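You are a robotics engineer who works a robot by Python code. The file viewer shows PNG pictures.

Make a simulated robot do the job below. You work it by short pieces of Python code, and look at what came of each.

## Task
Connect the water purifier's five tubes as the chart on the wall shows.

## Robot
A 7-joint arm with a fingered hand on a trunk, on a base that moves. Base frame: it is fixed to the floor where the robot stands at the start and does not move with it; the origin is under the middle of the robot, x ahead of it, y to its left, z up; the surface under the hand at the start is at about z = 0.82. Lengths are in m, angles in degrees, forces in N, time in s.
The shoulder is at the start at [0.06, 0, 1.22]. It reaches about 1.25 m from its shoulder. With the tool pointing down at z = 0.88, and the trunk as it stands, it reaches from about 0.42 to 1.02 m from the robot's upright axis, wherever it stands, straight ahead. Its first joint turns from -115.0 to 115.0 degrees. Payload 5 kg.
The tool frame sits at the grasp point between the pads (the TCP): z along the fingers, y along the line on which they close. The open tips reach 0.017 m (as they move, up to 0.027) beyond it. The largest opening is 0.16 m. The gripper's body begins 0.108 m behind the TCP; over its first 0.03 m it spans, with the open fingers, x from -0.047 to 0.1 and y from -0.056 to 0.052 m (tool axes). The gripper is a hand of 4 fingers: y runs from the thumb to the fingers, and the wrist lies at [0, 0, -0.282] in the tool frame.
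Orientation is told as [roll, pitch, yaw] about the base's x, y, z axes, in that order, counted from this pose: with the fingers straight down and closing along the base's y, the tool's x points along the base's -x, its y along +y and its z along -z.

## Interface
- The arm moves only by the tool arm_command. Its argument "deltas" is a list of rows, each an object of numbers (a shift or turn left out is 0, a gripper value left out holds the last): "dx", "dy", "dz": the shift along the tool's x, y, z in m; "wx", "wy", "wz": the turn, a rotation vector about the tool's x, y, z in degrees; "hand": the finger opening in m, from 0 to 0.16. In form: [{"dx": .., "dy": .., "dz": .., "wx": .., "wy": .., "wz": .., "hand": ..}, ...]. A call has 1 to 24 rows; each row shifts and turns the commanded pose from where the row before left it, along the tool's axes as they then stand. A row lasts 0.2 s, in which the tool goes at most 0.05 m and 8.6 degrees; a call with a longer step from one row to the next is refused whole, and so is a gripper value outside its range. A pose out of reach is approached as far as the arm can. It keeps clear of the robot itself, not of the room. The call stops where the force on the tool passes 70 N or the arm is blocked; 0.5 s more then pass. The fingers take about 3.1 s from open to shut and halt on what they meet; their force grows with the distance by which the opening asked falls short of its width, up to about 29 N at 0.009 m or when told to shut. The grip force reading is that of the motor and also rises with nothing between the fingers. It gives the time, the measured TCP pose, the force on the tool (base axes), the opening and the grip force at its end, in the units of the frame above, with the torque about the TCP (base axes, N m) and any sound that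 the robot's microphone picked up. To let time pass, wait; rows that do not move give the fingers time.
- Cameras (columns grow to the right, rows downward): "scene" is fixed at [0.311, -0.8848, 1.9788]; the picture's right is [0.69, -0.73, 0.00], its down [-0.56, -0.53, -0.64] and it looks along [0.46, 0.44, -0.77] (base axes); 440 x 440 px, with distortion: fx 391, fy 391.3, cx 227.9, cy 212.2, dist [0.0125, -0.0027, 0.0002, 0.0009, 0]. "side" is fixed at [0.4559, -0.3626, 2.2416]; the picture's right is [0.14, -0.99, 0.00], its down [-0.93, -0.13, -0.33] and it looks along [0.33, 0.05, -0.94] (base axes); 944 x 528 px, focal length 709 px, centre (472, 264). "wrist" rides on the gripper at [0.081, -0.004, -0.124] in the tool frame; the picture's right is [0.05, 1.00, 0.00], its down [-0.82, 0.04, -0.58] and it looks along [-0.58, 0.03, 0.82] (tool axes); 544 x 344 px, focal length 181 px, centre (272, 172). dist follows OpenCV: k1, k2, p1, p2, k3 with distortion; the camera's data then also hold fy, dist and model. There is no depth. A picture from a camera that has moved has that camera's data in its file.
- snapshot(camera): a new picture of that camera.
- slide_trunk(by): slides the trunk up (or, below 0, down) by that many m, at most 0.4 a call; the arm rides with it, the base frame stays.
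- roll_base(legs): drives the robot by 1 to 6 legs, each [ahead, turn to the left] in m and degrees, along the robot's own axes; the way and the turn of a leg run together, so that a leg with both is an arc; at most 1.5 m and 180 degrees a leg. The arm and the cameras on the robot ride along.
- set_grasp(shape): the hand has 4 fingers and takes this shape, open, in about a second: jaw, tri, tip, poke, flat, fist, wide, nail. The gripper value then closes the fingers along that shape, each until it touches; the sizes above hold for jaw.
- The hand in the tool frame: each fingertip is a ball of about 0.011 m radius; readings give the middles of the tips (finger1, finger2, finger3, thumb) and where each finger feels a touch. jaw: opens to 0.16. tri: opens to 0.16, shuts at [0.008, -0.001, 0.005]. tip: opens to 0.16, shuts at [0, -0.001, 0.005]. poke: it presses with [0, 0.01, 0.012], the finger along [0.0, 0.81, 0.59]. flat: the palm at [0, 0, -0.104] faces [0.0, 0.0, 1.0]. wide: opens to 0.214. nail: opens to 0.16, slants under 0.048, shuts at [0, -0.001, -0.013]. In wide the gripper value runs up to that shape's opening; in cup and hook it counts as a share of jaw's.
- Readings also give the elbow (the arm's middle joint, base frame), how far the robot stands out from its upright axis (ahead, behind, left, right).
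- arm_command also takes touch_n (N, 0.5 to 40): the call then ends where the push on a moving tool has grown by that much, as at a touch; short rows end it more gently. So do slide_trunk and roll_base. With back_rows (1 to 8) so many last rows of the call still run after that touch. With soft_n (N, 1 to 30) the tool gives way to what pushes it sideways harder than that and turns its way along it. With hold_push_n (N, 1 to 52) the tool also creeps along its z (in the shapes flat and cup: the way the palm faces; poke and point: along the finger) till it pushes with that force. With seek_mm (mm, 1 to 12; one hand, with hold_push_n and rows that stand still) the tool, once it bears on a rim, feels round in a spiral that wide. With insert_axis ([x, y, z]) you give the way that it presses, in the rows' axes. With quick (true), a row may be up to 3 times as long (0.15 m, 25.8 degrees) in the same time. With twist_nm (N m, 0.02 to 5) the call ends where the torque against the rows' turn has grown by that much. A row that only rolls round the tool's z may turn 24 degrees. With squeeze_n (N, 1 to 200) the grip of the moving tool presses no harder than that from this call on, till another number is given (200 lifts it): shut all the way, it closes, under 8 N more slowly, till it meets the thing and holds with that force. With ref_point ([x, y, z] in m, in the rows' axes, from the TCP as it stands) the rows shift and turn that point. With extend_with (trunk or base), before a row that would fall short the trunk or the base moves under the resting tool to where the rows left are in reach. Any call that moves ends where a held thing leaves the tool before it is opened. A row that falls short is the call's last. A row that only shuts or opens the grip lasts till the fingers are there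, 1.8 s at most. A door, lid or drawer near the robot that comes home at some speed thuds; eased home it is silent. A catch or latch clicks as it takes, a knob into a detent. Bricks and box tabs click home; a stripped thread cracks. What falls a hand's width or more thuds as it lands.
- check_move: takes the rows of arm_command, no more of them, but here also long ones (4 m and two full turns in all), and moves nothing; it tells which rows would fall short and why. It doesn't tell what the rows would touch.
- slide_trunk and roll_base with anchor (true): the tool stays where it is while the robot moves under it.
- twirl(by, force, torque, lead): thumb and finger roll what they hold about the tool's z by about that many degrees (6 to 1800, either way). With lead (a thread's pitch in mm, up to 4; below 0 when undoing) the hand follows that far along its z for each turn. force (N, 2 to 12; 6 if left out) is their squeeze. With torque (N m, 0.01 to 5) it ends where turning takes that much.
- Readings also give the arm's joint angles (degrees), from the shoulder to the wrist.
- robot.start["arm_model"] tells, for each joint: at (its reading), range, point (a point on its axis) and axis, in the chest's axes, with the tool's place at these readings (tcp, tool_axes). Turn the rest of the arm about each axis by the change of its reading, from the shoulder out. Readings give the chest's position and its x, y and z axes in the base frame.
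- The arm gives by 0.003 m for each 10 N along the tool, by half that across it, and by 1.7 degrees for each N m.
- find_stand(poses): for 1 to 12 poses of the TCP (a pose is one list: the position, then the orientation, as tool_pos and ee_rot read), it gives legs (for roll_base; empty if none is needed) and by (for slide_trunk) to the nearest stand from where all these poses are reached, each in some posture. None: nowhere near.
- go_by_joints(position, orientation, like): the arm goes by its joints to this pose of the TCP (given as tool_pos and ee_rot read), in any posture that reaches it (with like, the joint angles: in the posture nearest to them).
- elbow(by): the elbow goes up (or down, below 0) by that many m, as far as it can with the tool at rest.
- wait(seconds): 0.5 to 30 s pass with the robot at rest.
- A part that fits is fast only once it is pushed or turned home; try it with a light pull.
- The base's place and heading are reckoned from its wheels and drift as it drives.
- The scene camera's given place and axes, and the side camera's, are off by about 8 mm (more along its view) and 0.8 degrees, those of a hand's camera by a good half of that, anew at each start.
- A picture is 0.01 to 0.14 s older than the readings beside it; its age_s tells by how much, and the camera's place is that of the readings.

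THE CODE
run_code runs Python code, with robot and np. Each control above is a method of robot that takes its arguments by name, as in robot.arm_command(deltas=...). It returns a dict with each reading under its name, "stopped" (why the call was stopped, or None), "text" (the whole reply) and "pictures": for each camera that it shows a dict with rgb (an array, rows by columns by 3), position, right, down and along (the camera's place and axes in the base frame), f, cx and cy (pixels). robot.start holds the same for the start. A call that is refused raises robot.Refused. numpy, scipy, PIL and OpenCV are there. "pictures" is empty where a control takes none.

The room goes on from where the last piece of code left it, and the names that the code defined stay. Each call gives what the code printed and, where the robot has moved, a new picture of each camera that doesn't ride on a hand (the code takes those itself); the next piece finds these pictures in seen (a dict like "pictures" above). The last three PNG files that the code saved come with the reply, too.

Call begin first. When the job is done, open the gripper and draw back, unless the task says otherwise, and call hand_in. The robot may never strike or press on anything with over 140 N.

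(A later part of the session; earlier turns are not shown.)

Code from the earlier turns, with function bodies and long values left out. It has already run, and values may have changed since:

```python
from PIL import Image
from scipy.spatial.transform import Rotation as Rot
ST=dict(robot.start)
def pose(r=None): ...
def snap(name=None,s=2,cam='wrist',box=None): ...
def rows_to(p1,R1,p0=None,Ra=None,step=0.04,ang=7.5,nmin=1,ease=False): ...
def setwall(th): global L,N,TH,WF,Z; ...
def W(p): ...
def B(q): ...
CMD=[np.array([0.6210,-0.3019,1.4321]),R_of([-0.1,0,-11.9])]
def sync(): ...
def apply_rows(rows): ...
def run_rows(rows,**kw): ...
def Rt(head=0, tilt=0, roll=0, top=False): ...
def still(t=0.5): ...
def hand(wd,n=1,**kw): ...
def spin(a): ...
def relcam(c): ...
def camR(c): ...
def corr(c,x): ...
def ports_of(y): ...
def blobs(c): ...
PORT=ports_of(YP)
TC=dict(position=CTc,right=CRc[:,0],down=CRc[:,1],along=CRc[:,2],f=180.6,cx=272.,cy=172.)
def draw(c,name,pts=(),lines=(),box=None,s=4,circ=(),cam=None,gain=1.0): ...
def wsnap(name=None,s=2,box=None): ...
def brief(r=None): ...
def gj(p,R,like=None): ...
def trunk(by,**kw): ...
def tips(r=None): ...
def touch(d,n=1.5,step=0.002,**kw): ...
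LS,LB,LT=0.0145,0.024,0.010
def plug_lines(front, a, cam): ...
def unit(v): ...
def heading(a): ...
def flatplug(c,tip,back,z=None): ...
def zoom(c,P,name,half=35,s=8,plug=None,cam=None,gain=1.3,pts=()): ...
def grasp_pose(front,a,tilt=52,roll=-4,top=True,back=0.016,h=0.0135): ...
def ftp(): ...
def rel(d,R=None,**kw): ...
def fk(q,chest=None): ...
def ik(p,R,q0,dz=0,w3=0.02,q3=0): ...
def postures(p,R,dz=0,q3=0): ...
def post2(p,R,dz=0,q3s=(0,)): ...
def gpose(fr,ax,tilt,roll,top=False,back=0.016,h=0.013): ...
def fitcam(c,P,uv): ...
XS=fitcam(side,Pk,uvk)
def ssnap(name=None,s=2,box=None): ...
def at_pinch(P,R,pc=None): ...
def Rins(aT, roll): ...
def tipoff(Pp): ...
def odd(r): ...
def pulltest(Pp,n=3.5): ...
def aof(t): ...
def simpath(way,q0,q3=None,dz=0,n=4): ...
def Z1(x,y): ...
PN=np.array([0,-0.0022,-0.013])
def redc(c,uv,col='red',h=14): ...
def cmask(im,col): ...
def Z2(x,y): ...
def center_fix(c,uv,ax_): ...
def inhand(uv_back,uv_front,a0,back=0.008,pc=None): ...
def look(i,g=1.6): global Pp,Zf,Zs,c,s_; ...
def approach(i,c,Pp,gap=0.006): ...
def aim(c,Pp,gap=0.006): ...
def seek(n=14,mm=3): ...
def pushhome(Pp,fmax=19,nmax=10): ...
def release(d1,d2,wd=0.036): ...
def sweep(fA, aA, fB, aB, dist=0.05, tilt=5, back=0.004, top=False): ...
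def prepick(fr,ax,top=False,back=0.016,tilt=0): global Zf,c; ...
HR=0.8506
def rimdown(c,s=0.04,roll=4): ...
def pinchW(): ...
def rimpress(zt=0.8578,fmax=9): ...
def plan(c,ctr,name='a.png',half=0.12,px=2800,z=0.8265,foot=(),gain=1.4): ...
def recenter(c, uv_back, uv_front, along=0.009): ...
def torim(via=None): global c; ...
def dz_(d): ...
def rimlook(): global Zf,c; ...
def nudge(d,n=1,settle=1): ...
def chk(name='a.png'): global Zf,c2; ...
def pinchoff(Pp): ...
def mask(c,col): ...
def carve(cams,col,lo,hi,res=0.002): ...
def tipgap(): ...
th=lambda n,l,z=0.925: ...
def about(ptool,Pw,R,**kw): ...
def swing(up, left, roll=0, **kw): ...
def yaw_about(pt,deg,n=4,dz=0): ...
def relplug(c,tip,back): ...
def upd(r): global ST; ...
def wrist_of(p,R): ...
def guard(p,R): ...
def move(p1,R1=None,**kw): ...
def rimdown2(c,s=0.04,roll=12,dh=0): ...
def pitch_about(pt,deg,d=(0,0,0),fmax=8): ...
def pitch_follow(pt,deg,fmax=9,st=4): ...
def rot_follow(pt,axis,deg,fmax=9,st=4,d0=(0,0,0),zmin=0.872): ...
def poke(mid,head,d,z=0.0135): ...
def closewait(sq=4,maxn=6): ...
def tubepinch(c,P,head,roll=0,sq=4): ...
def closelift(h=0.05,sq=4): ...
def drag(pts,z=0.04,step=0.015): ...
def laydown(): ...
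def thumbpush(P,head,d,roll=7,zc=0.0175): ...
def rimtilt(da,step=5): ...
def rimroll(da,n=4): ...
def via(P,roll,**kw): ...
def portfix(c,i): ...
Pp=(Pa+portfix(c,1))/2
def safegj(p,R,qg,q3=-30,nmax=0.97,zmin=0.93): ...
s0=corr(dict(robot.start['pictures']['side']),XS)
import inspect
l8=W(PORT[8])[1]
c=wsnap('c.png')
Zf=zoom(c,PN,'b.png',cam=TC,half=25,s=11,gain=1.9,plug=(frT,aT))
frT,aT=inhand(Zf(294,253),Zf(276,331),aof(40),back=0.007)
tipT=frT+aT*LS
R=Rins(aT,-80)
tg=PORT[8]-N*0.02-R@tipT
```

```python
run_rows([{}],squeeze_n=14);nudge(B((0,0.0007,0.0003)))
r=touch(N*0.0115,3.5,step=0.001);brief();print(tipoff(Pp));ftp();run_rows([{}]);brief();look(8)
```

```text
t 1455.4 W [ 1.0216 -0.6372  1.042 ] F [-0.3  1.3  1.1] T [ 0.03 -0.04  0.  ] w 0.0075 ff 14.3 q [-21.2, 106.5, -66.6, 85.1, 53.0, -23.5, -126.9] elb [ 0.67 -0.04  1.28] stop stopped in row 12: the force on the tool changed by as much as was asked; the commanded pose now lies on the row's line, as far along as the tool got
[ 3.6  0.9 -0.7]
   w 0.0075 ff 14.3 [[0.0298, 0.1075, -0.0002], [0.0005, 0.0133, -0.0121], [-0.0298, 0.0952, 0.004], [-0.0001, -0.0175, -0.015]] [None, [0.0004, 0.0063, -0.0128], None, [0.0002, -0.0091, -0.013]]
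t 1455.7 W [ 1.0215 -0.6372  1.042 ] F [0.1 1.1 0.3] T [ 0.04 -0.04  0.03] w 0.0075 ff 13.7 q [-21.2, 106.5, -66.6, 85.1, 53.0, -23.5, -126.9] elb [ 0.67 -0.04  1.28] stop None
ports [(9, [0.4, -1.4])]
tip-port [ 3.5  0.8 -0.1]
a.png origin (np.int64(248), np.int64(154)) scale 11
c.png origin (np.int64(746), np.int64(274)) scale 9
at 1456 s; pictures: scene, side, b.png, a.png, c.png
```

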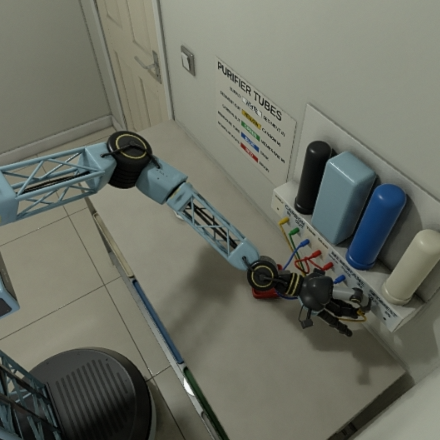

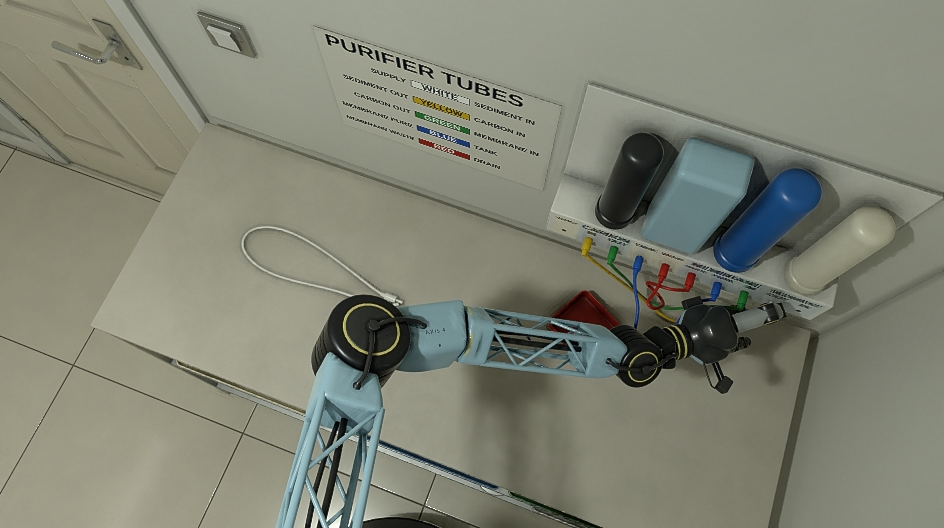

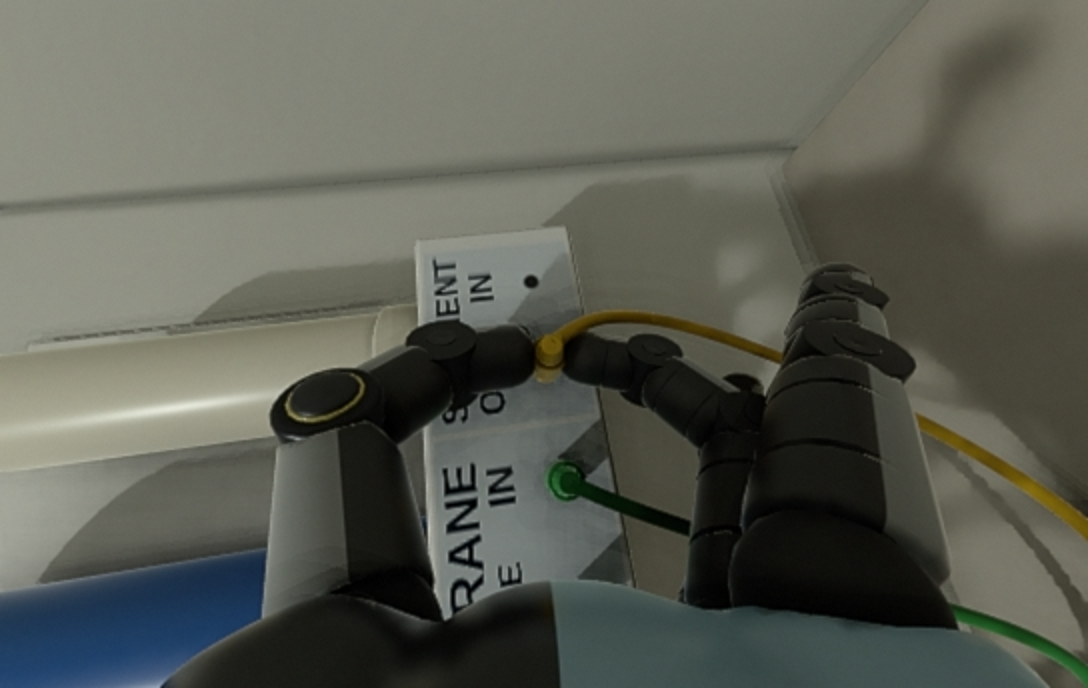

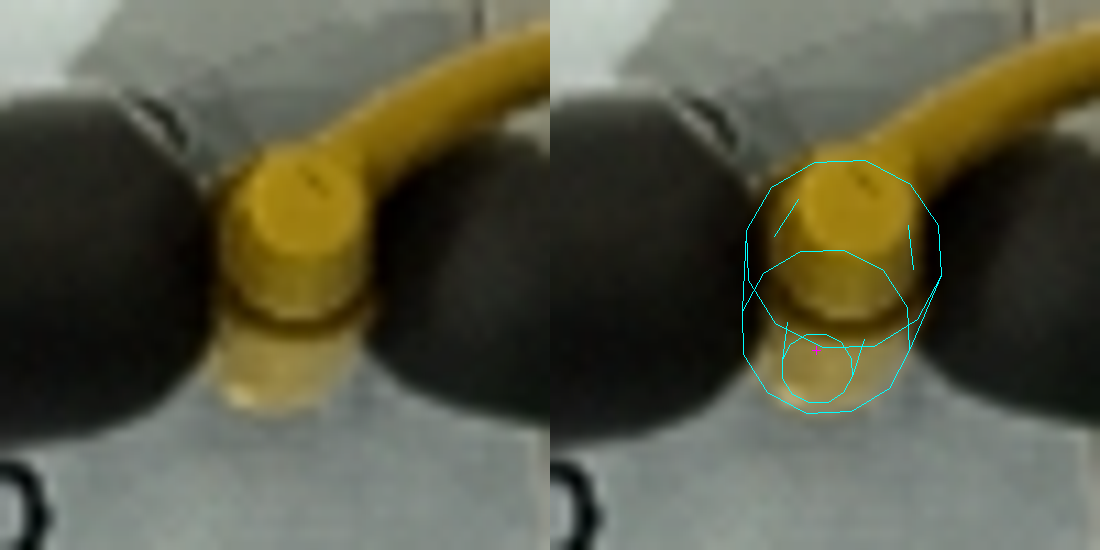

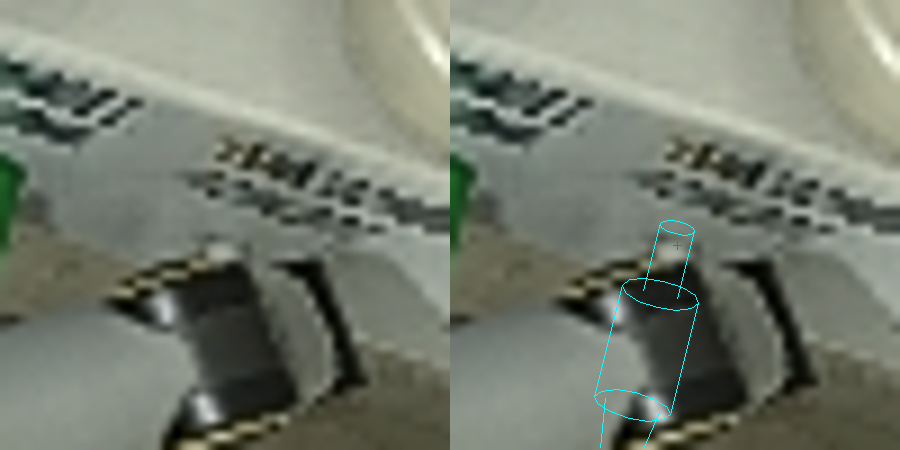

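```python
for k in range(4):
    r=nudge(N*0.0012);print(W(r['wrist_force']).round(1),W(r['wrist_torque']).round(2),tipoff(Pp),r.get('touch'))
    if W(r['wrist_force'])[0]<-6: break
look(8)
```

```text
[-2.5  0.5  0.1] [-0.02 -0.02  0.05] [3.7 1.4 0.7] [None, [0.0, 0.0059, -0.0131], None, [-0.0006, -0.0094, -0.0134]]
[-4.4  0.7 -0.7] [-0.01 -0.    0.08] [4.1 1.  1.1] [None, [0.0004, 0.0052, -0.0121], None, [-0.0007, -0.009, -0.0135]]
[-5.4  1.  -0.6] [-0.    0.01  0.07] [3.4 0.4 1. ] [None, [0.0003, 0.0064, -0.0121], None, [0.0002, -0.0085, -0.0123]]
[-3.3  0.4  0.2] [ 0.03 -0.    0.04] [ 7.8 -0.   0.2] [None, [0.0006, 0.0057, -0.013], None, [-0.0009, -0.0091, -0.013]]
ports [(9, [-0.5, -0.6])]
tip-port [ 6.5  0.9 -0.2]
a.png origin (np.int64(248), np.int64(154)) scale 11
c.png origin (np.int64(747), np.int64(273)) scale 9
at 1458 s; pictures: scene, side, b.png, a.png, c.png
```

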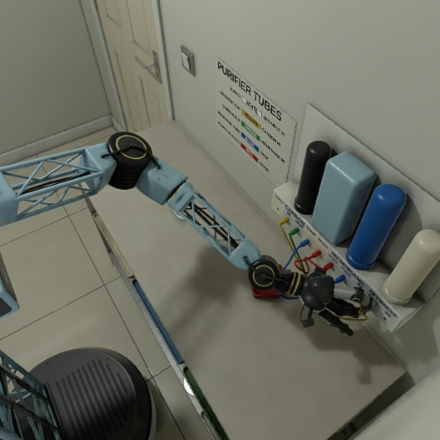

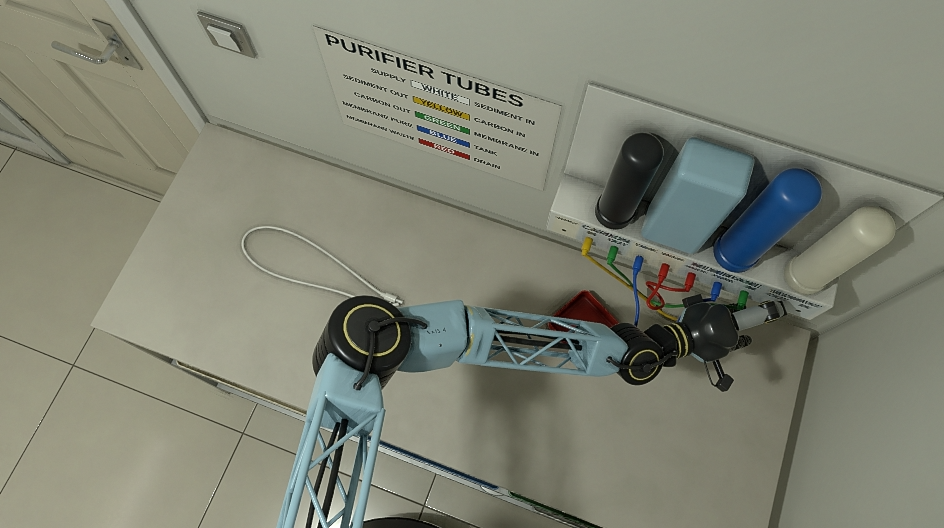

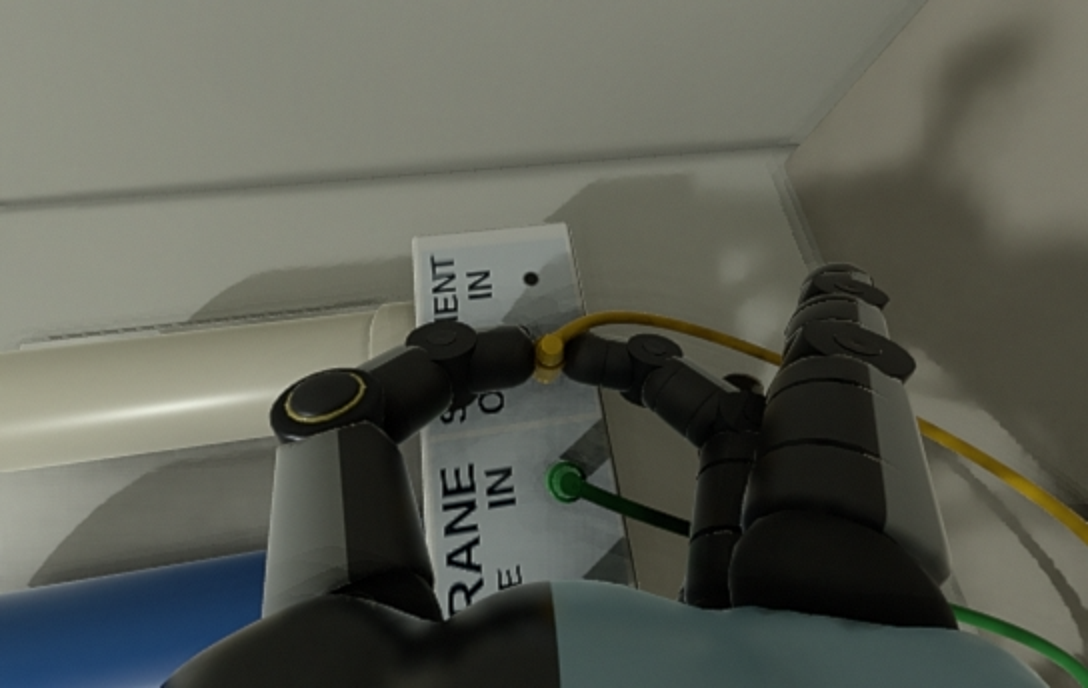

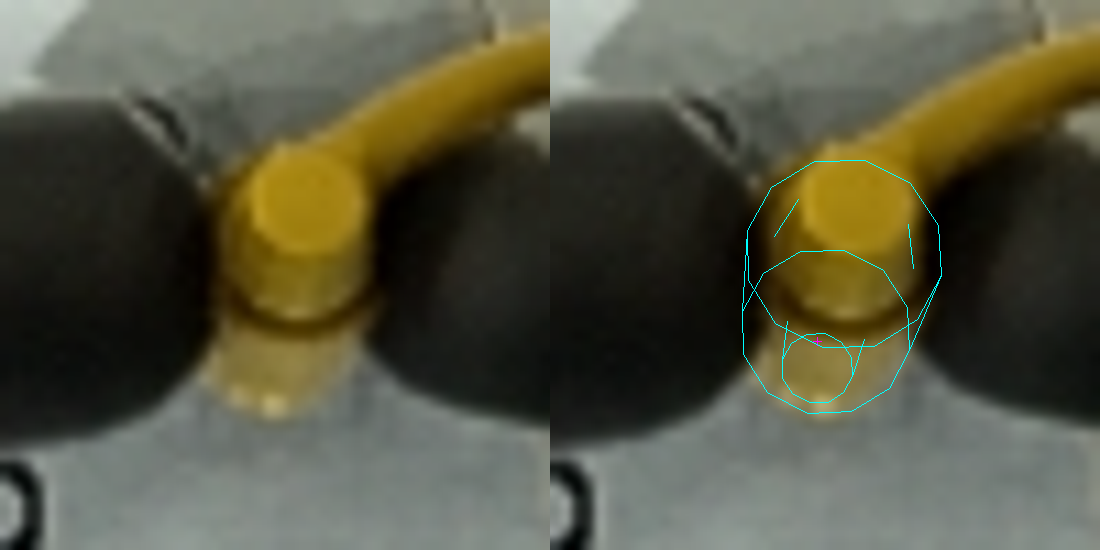

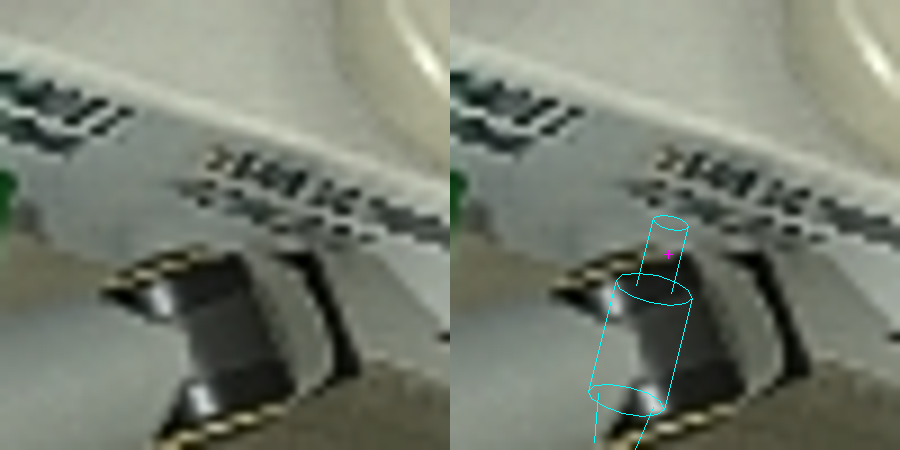

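```python
p,R=pose();tipW=p+R@tipT;frW=p+R@frT;aW=R@aT
nudge(-N*0.0006)
run_rows([{},{}],squeeze_n=2.5);ftp()
P=CMD[0]+CMD[1]@PN
for k in range(2):
    R=CMD[1]@Rot.from_rotvec([0,-5,0],degrees=True).as_matrix()
    run_rows(rows_to(P-R@PN,R,CMD[0],CMD[1],nmin=3)+[{}]);print(W(ST['wrist_force']).round(1),ST['gripper_width'],wrist_of(*pose()).round(3))
run_rows([{},{}],squeeze_n=14);still(0.5);ftp()
p,R=pose();tipT=R.T@(tipW-p);frT=R.T@(frW-p);aT=R.T@aW;print(aT,tipoff(Pp))
look(8)
```

```text
w 0.0086 ff 3.5 [[0.0298, 0.1075, -0.0002], [0.0005, 0.0133, -0.0121], [-0.0306, 0.0975, 0.0032], [0.0007, -0.0186, -0.0142]] [None, [-0.0003, 0.0059, -0.0119], None, [-0.0001, -0.0093, -0.0129]]
[-2.4 -1.1 -0.3] 0.0077 [ 0.835 -0.433  1.084]
[-3.5 -0.2  0.7] 0.0077 [ 0.82  -0.448  1.077]
   w 0.0071 ff 14.1 [[0.03, 0.1013, 0.0017], [-0.0001, 0.0125, -0.0117], [-0.0302, 0.0952, 0.004], [0.0002, -0.0189, -0.0143]] [None, [-0.0014, 0.0062, -0.0101], None, [0.0001, -0.0079, -0.0131]]
[-0.6734 -0.0108  0.7392] [ 7.8  0.9 -0.6]
ports [(9, [0.6, -0.3])]
tip-port [ 7.8 -0.  -0.1]
a.png origin (np.int64(248), np.int64(154)) scale 11
c.png origin (np.int64(747), np.int64(272)) scale 9
at 1463 s; pictures: scene, side, b.png, a.png, c.png
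```

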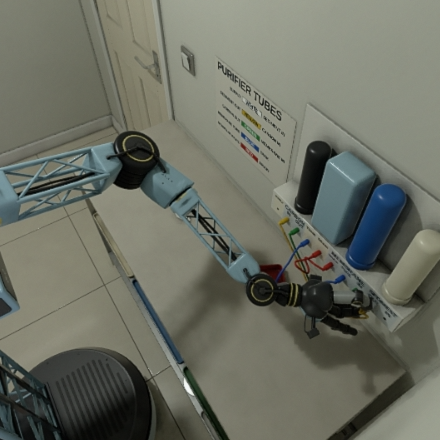

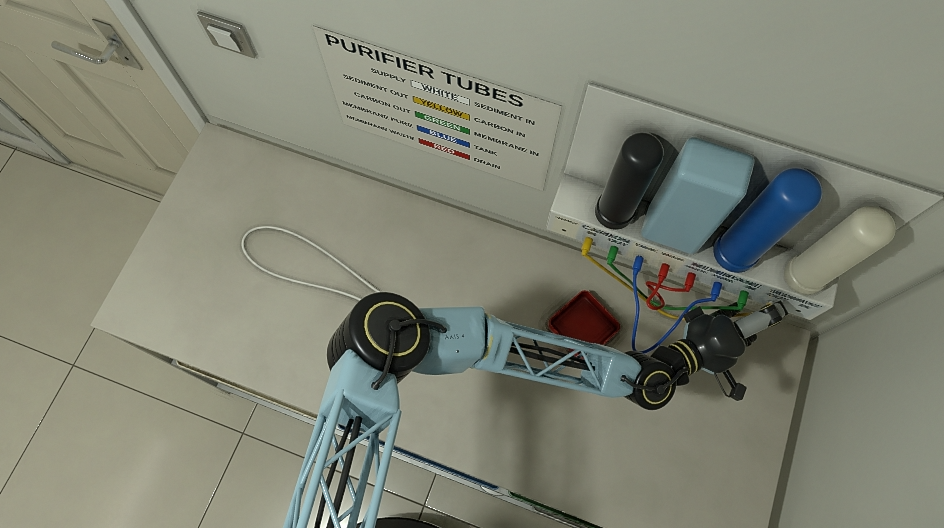

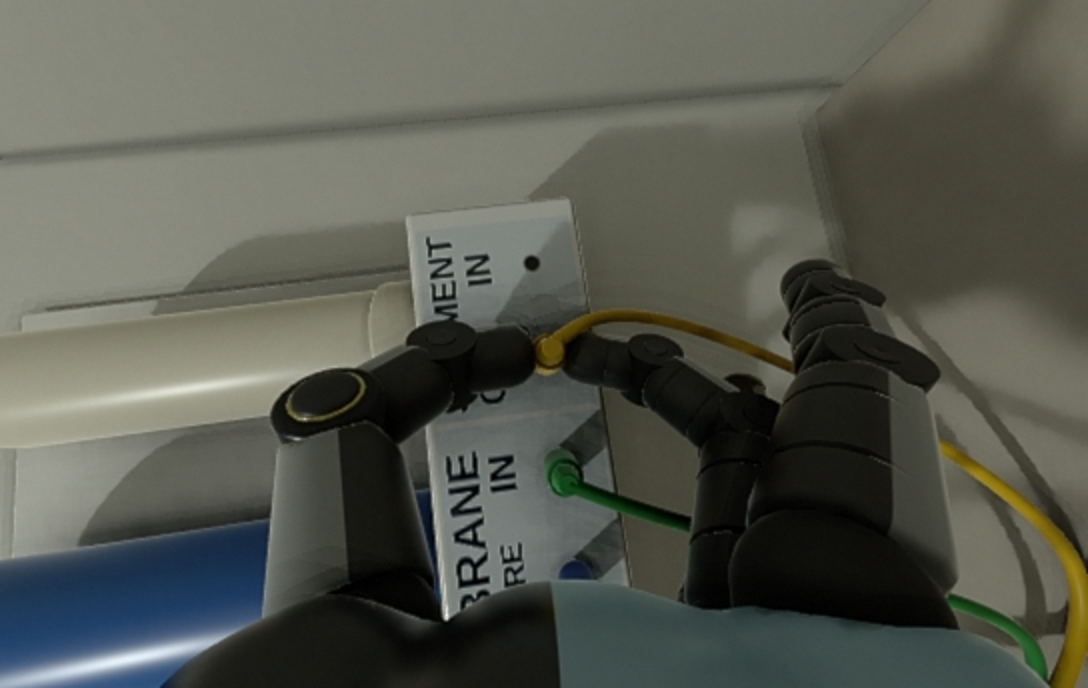

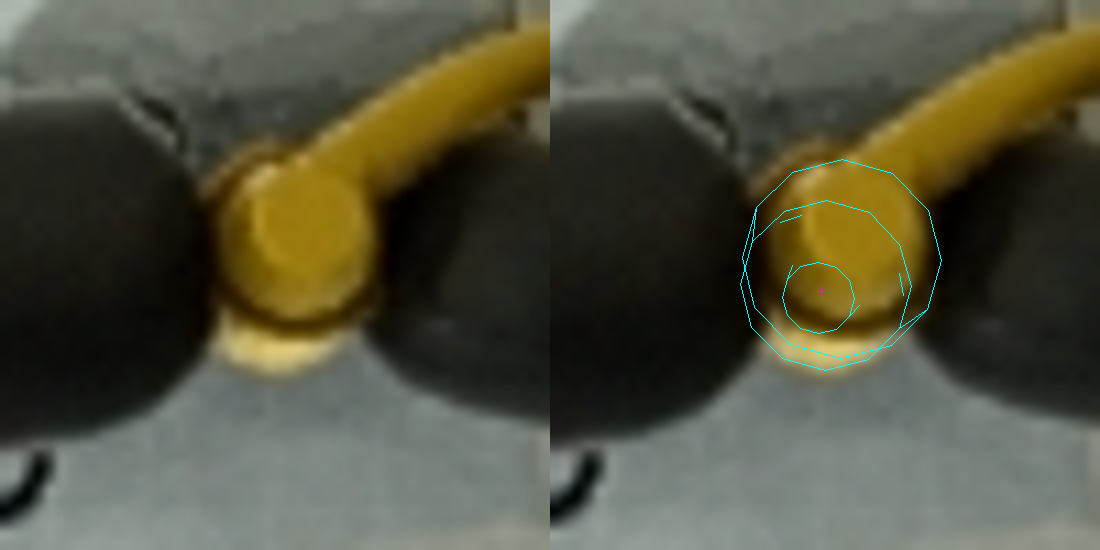

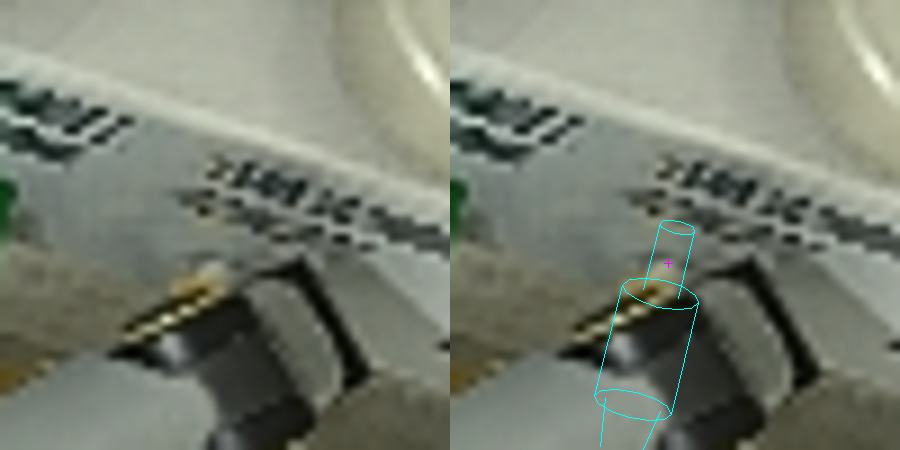

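```python
sn=pushhome(Pp,19);print(sn)
if sn: pulltest(Pp)
look(8)
```

```text
push F [-6.1  0.6  0.3] [ 8.8 -0.9 -0.7] w 0.0072 14.2 []
   push F [-8.6  0.8 -2.2] [ 9.2 -1.2 -0.5] w 0.0074 14.1 []
   push F [-11.6   0.1  -0.2] [ 9.  -0.4 -1.9] w 0.0081 13.8 []
   push F [-12.8   0.4  -0.7] [10.9  0.3 -0.9] w 0.0081 13.9 []
   !! heard: snap
   push F [-10.5  -0.2  -1.4] [14.8  0.4 -0.1] w 0.0081 14.1 ['heard: snap']
   push F [-12.5   0.2   0.1] [14.1 -1.6 -1.6] w 0.0082 14.0 []
   push F [-14.5   1.2   0. ] [14.2 -1.7 -1.7] w 0.0084 13.7 []
   w 0.0084 ff 13.7 [[0.0307, 0.0949, 0.004], [-0.0001, 0.0125, -0.0117], [-0.0298, 0.0939, 0.0051], [0.0002, -0.0185, -0.0148]] [None, [-0.0017, 0.0061, -0.0088], None, [-0.0012, -0.0082, -0.0121]]
True
   pull F -8.3 [13.9 -1.2 -1.6]
   pull F -2.1 [14.4  0.7 -0.4]
   pull F -0.3 [14.1  1.  -0.5]
   pull F 2.7 [13.8  1.  -0.6]
   pull F 4.8 [12.9  0.3 -1.5]
ports [(9, [-0.5, -0.4])]
tip-port [12.3  1.3 -0.2]
a.png origin (np.int64(248), np.int64(154)) scale 11
c.png origin (np.int64(747), np.int64(270)) scale 9
at 1472 s; pictures: scene, side, b.png, a.png, c.png
```

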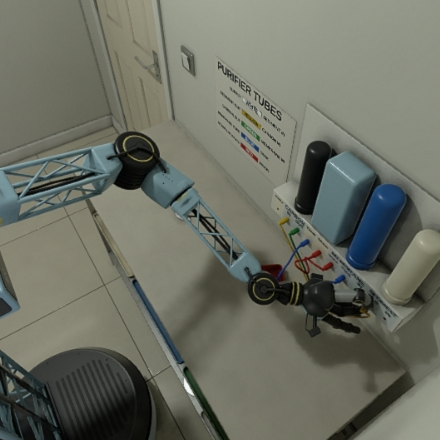

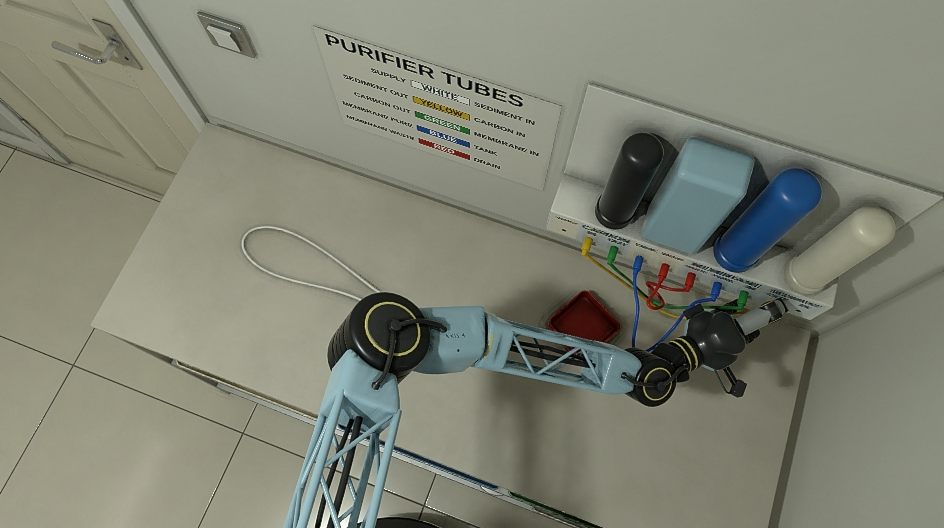

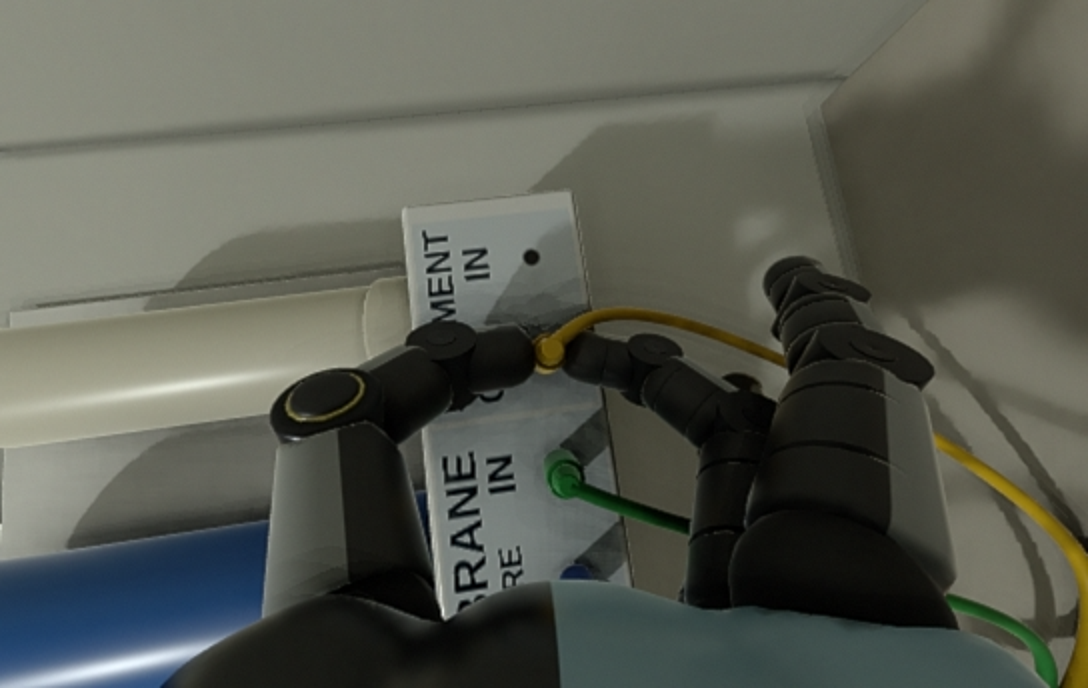

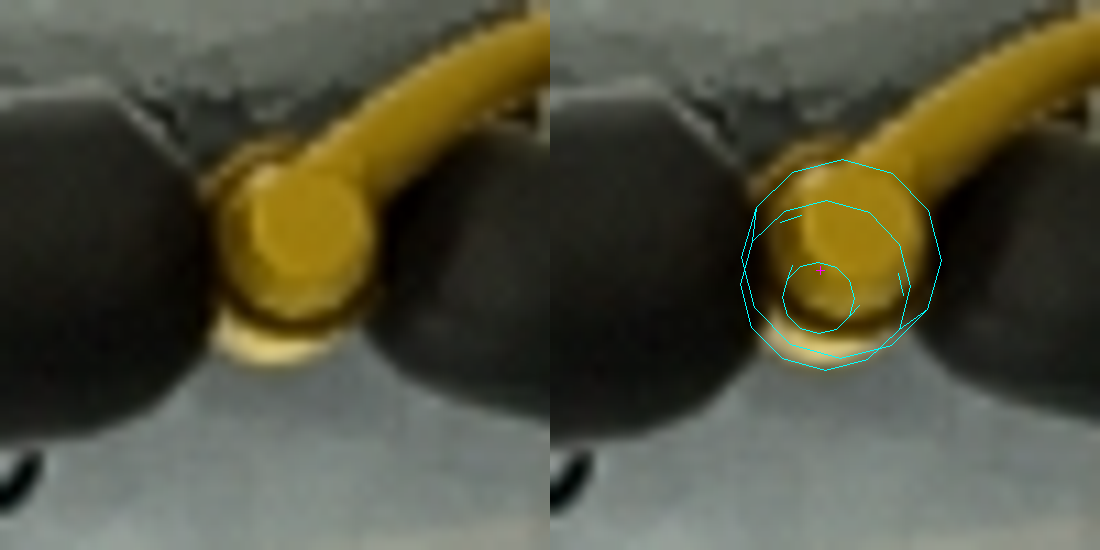

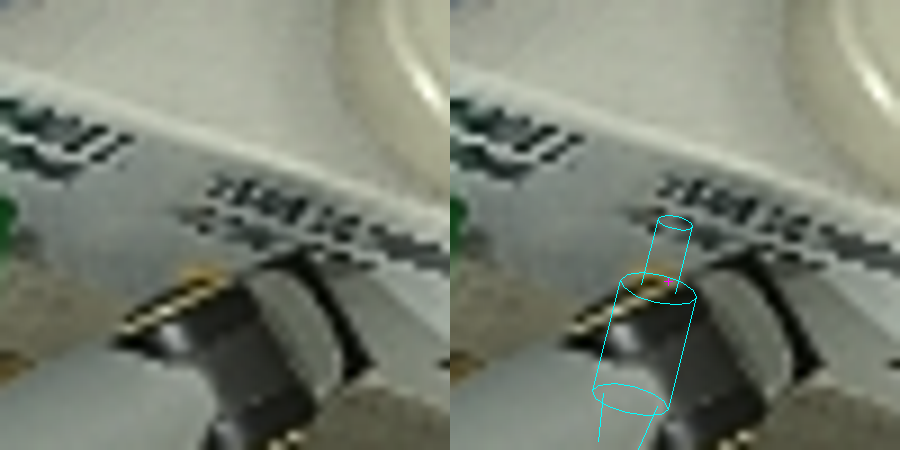

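```python
hand(0.04,1);ftp();sync()
r=touch(B((-0.04,0.035,0.004)),3.5,step=0.004);brief()
c=wsnap('a.png')
if not r['stopped']:
    r=touch(B((-0.045,0,0.05)),3.5,step=0.004);brief()
c=wsnap('b.png')
```

```text
w 0.0411 ff 0.1 [[0.0313, 0.1254, -0.0147], [-0.0004, 0.0324, -0.0112], [-0.0302, 0.1237, -0.0153], [0.0004, -0.0333, -0.0139]] None
t 1476.9 W [ 0.9933 -0.6012  1.0475] F [ 0.1 -0.1  0.4] T [-0.03  0.01  0.01] w 0.0391 ff 0.1 q [-22.8, 103.6, -61.1, 95.0, 39.1, -40.8, -115.9] elb [ 0.68 -0.02  1.3 ] stop None
t 1480.7 W [ 0.9473 -0.6001  1.0972] F [0.8 0.8 0.8] T [0.02 0.   0.01] w 0.0391 ff 0.1 q [-24.6, 99.3, -61.1, 105.2, 32.1, -46.2, -110.5] elb [ 0.68 -0.    1.34] stop None
at 1481 s; pictures: scene, side, a.png, b.png
```

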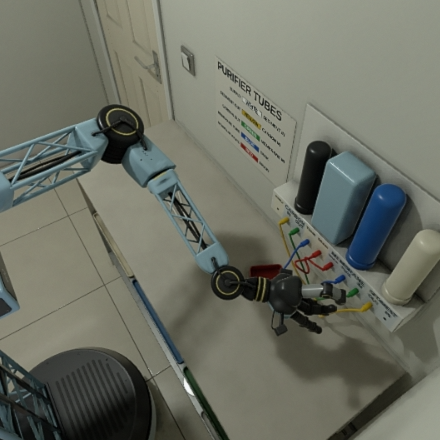

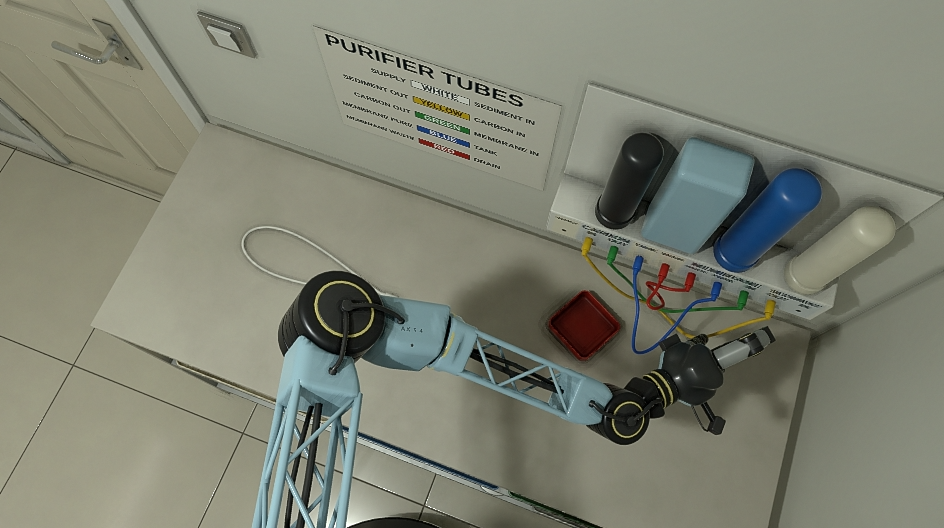

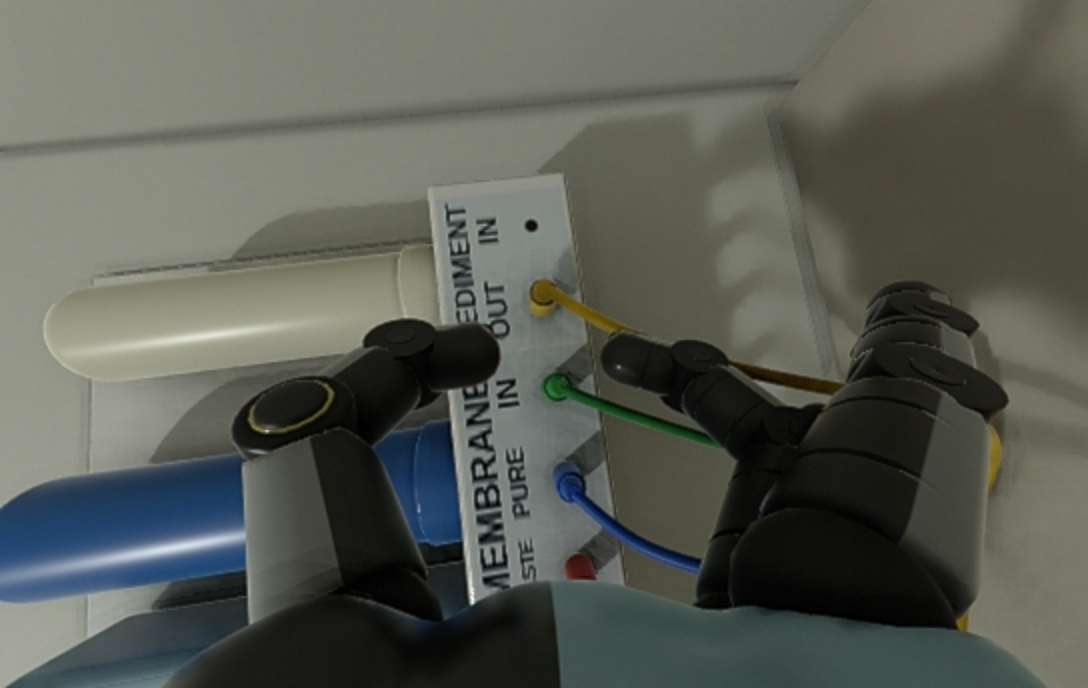

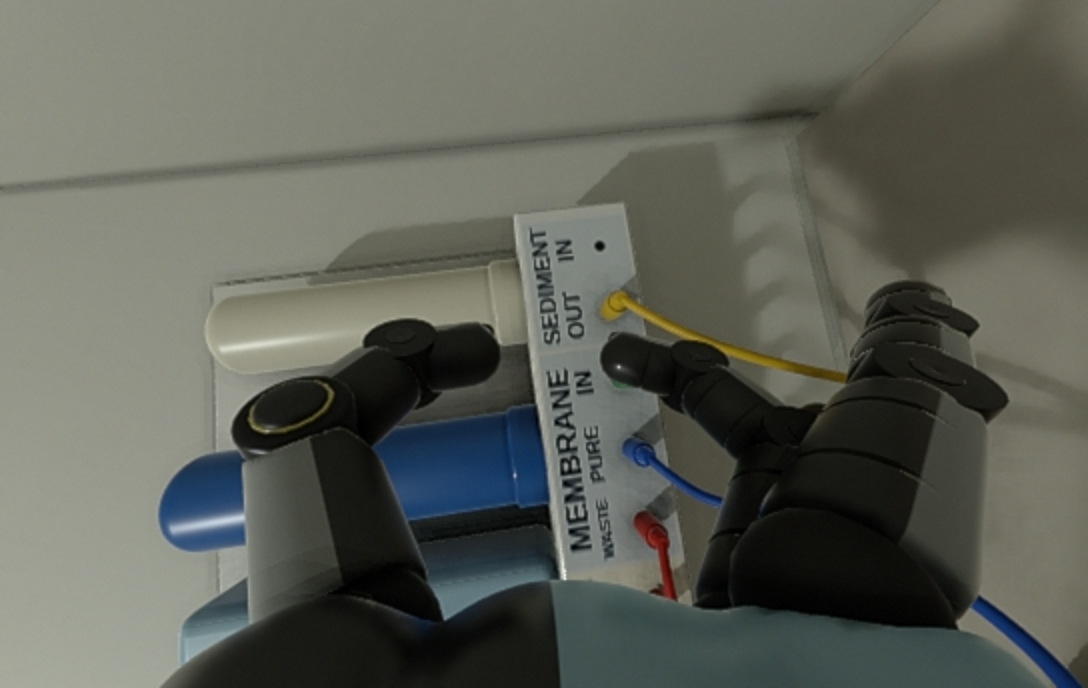

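```python
r=touch(B((-0.04,0,0.06)),3.5,step=0.005);brief()
if not r['stopped']:
    R=Rt(0,35,-40);move(at_pinch(B((0.82,-0.42,1.15)),R),R,step=0.02,ang=5,quiet=True);brief()
    R=Rt(10,15,0);move(at_pinch(B((0.76,-0.15,1.05)),R),R,step=0.02,ang=5,quiet=True);brief()
c=wsnap('b.png');s_=ssnap('a.png')
```

```text
t 1484.2 W [ 0.9076 -0.6014  1.1567] F [-0.3  0.1 -1.3] T [-0.03  0.   -0.01] w 0.0391 ff 0.0 q [-25.4, 93.4, -62.3, 114.6, 25.0, -51.6, -107.2] elb [0.68 0.01 1.38] stop None
t 1487.2 W [ 0.8282 -0.4259  1.1428] F [-0.2 -0.2 -1.4] T [-0.01  0.01 -0.02] w 0.039 ff 0.1 q [-29.3, 58.3, -48.1, 131.3, 0.1, -34.2, -91.1] elb [0.62 0.02 1.68] stop None
t 1491.8 W [ 0.7635 -0.1458  1.0401] F [-0.3 -0.4  1.7] T [ 0.   -0.02 -0.02] w 0.039 ff 0.0 q [-3.3, 44.3, -2.0, 129.4, -23.1, -9.5, -75.0] elb [ 0.6  -0.15  1.77] stop None
at 1492 s; pictures: scene, side, b.png, a.png
```

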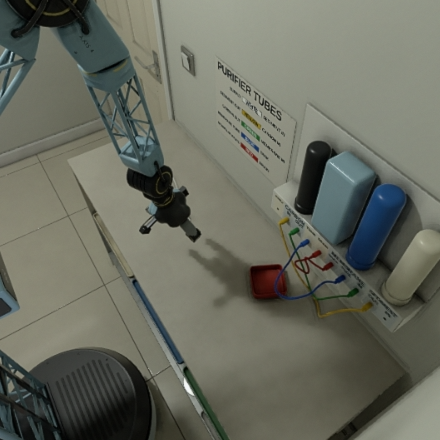

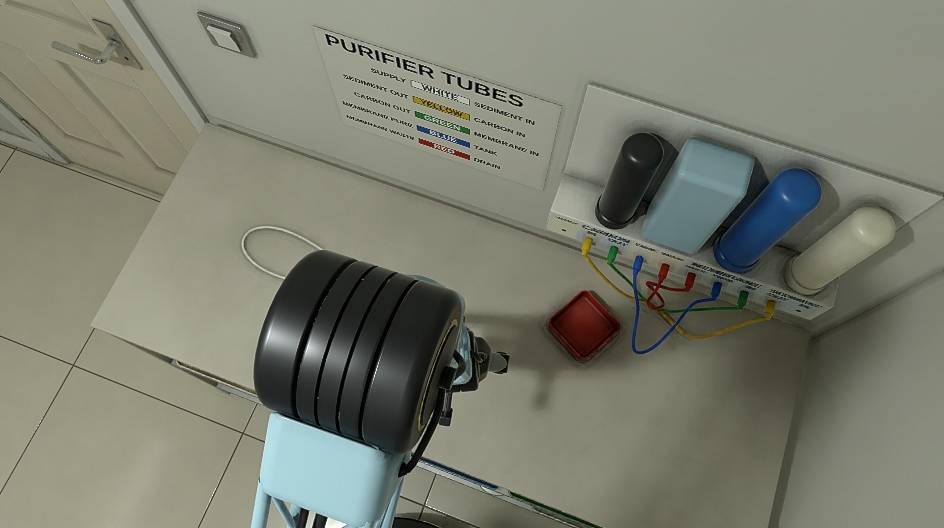

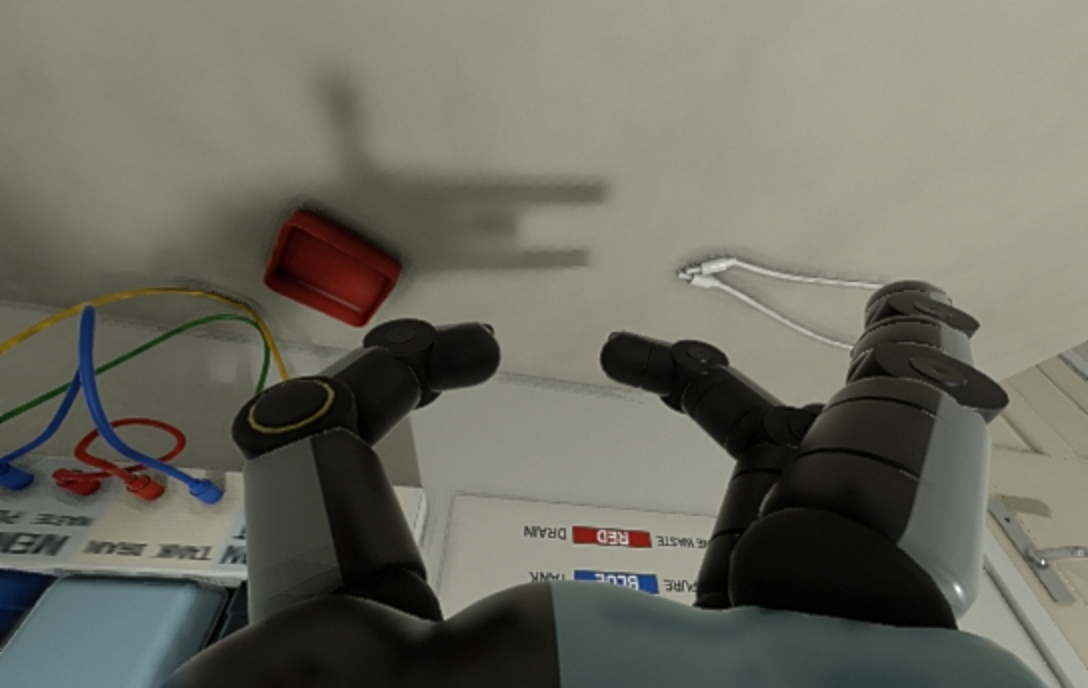

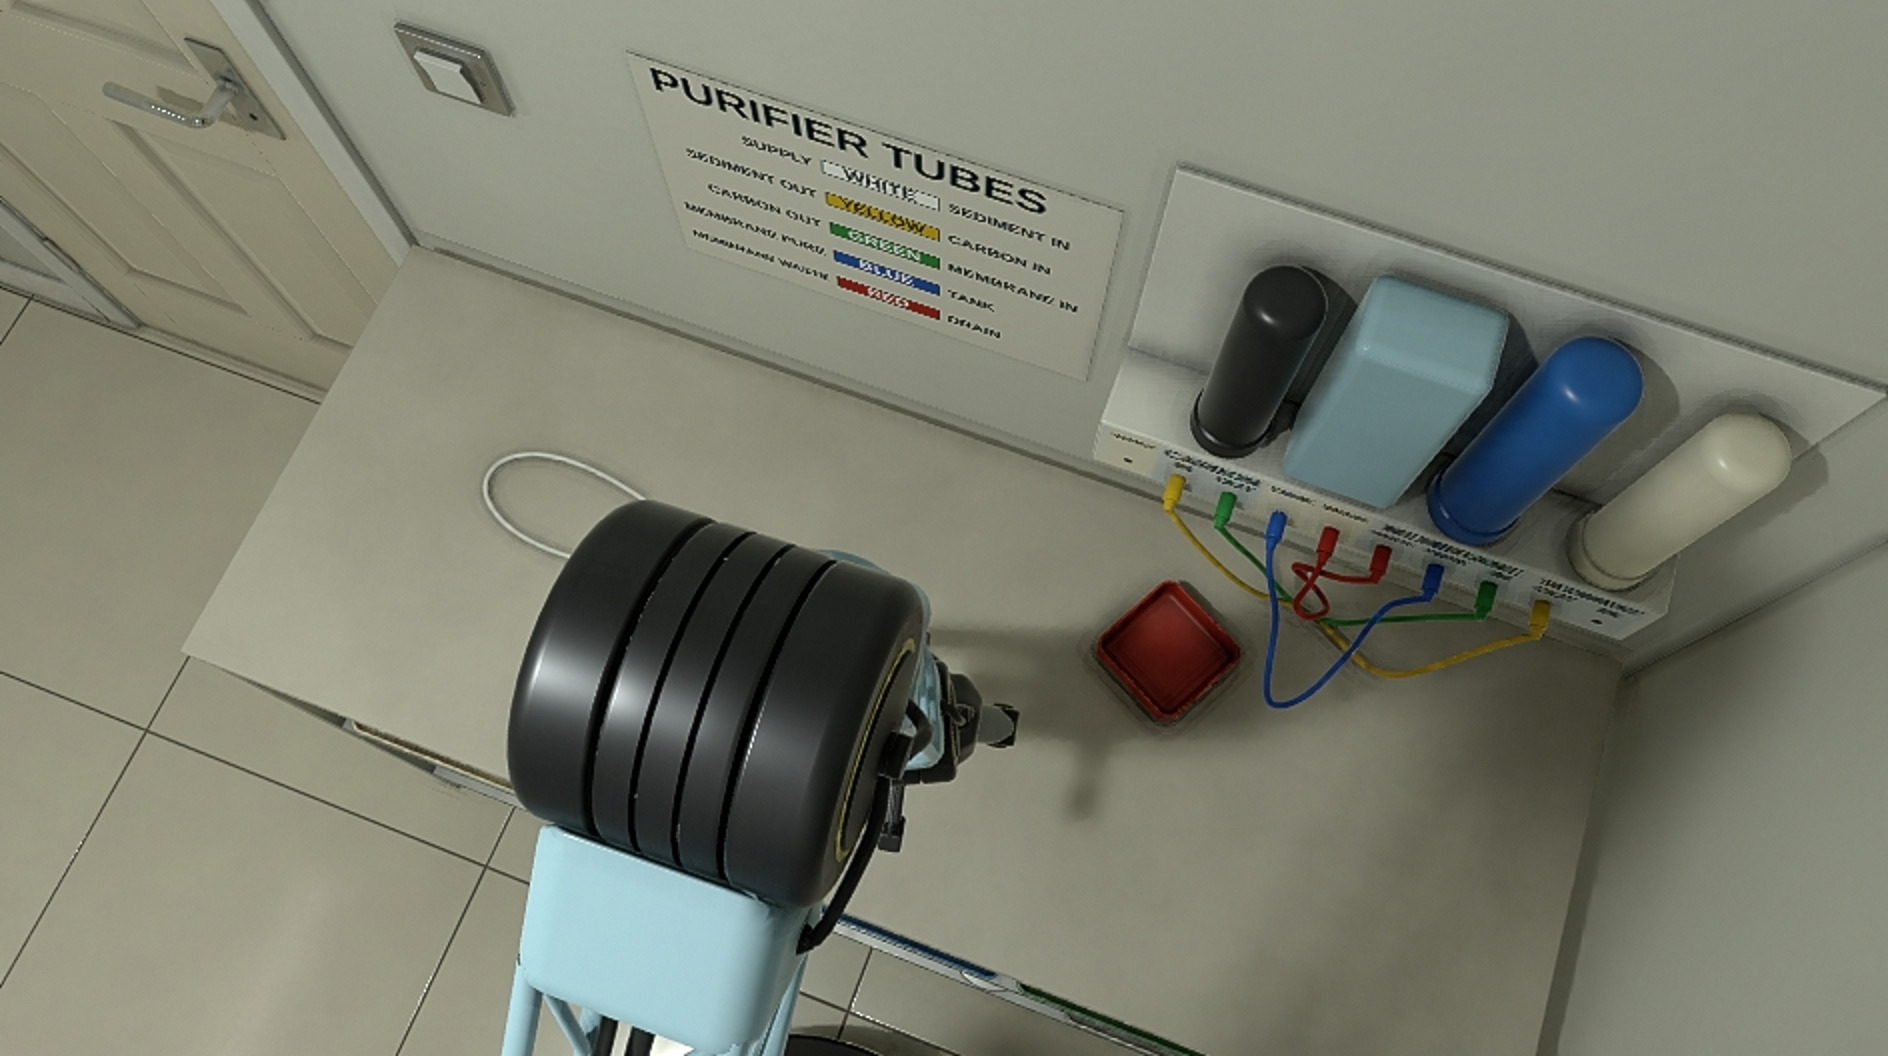

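```python
pf=plan(s_,(0.91,-0.34),'a.png',half=0.14,px=2000,z=HR)
s0c=corr(s0,XS) if 'tp' not in s0 else s0
print(type(s0),list(s0.keys()),np.array(s0['position']),s_['position'])
c0=dict(s_);c0['rgb']=s0['rgb']
plan(c0,(0.91,-0.34),'b.png',half=0.14,px=2000,z=HR)
A=np.hstack([np.array(Image.open('a.png')),np.array(Image.open('b.png'))]);Image.fromarray(A).save('a.png')
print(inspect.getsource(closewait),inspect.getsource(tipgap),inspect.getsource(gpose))
```

```text
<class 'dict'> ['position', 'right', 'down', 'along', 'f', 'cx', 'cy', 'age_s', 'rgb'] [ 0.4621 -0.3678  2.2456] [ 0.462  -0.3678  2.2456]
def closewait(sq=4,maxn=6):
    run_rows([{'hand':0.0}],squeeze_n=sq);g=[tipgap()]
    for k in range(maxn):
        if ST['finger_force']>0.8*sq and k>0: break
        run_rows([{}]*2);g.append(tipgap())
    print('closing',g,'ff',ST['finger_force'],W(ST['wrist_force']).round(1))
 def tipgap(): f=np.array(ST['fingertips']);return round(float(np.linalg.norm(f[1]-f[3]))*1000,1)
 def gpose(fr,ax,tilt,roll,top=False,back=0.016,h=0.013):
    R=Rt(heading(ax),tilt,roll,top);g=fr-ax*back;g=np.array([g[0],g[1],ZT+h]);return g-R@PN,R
at 1492 s; pictures: b.png, a.png
```

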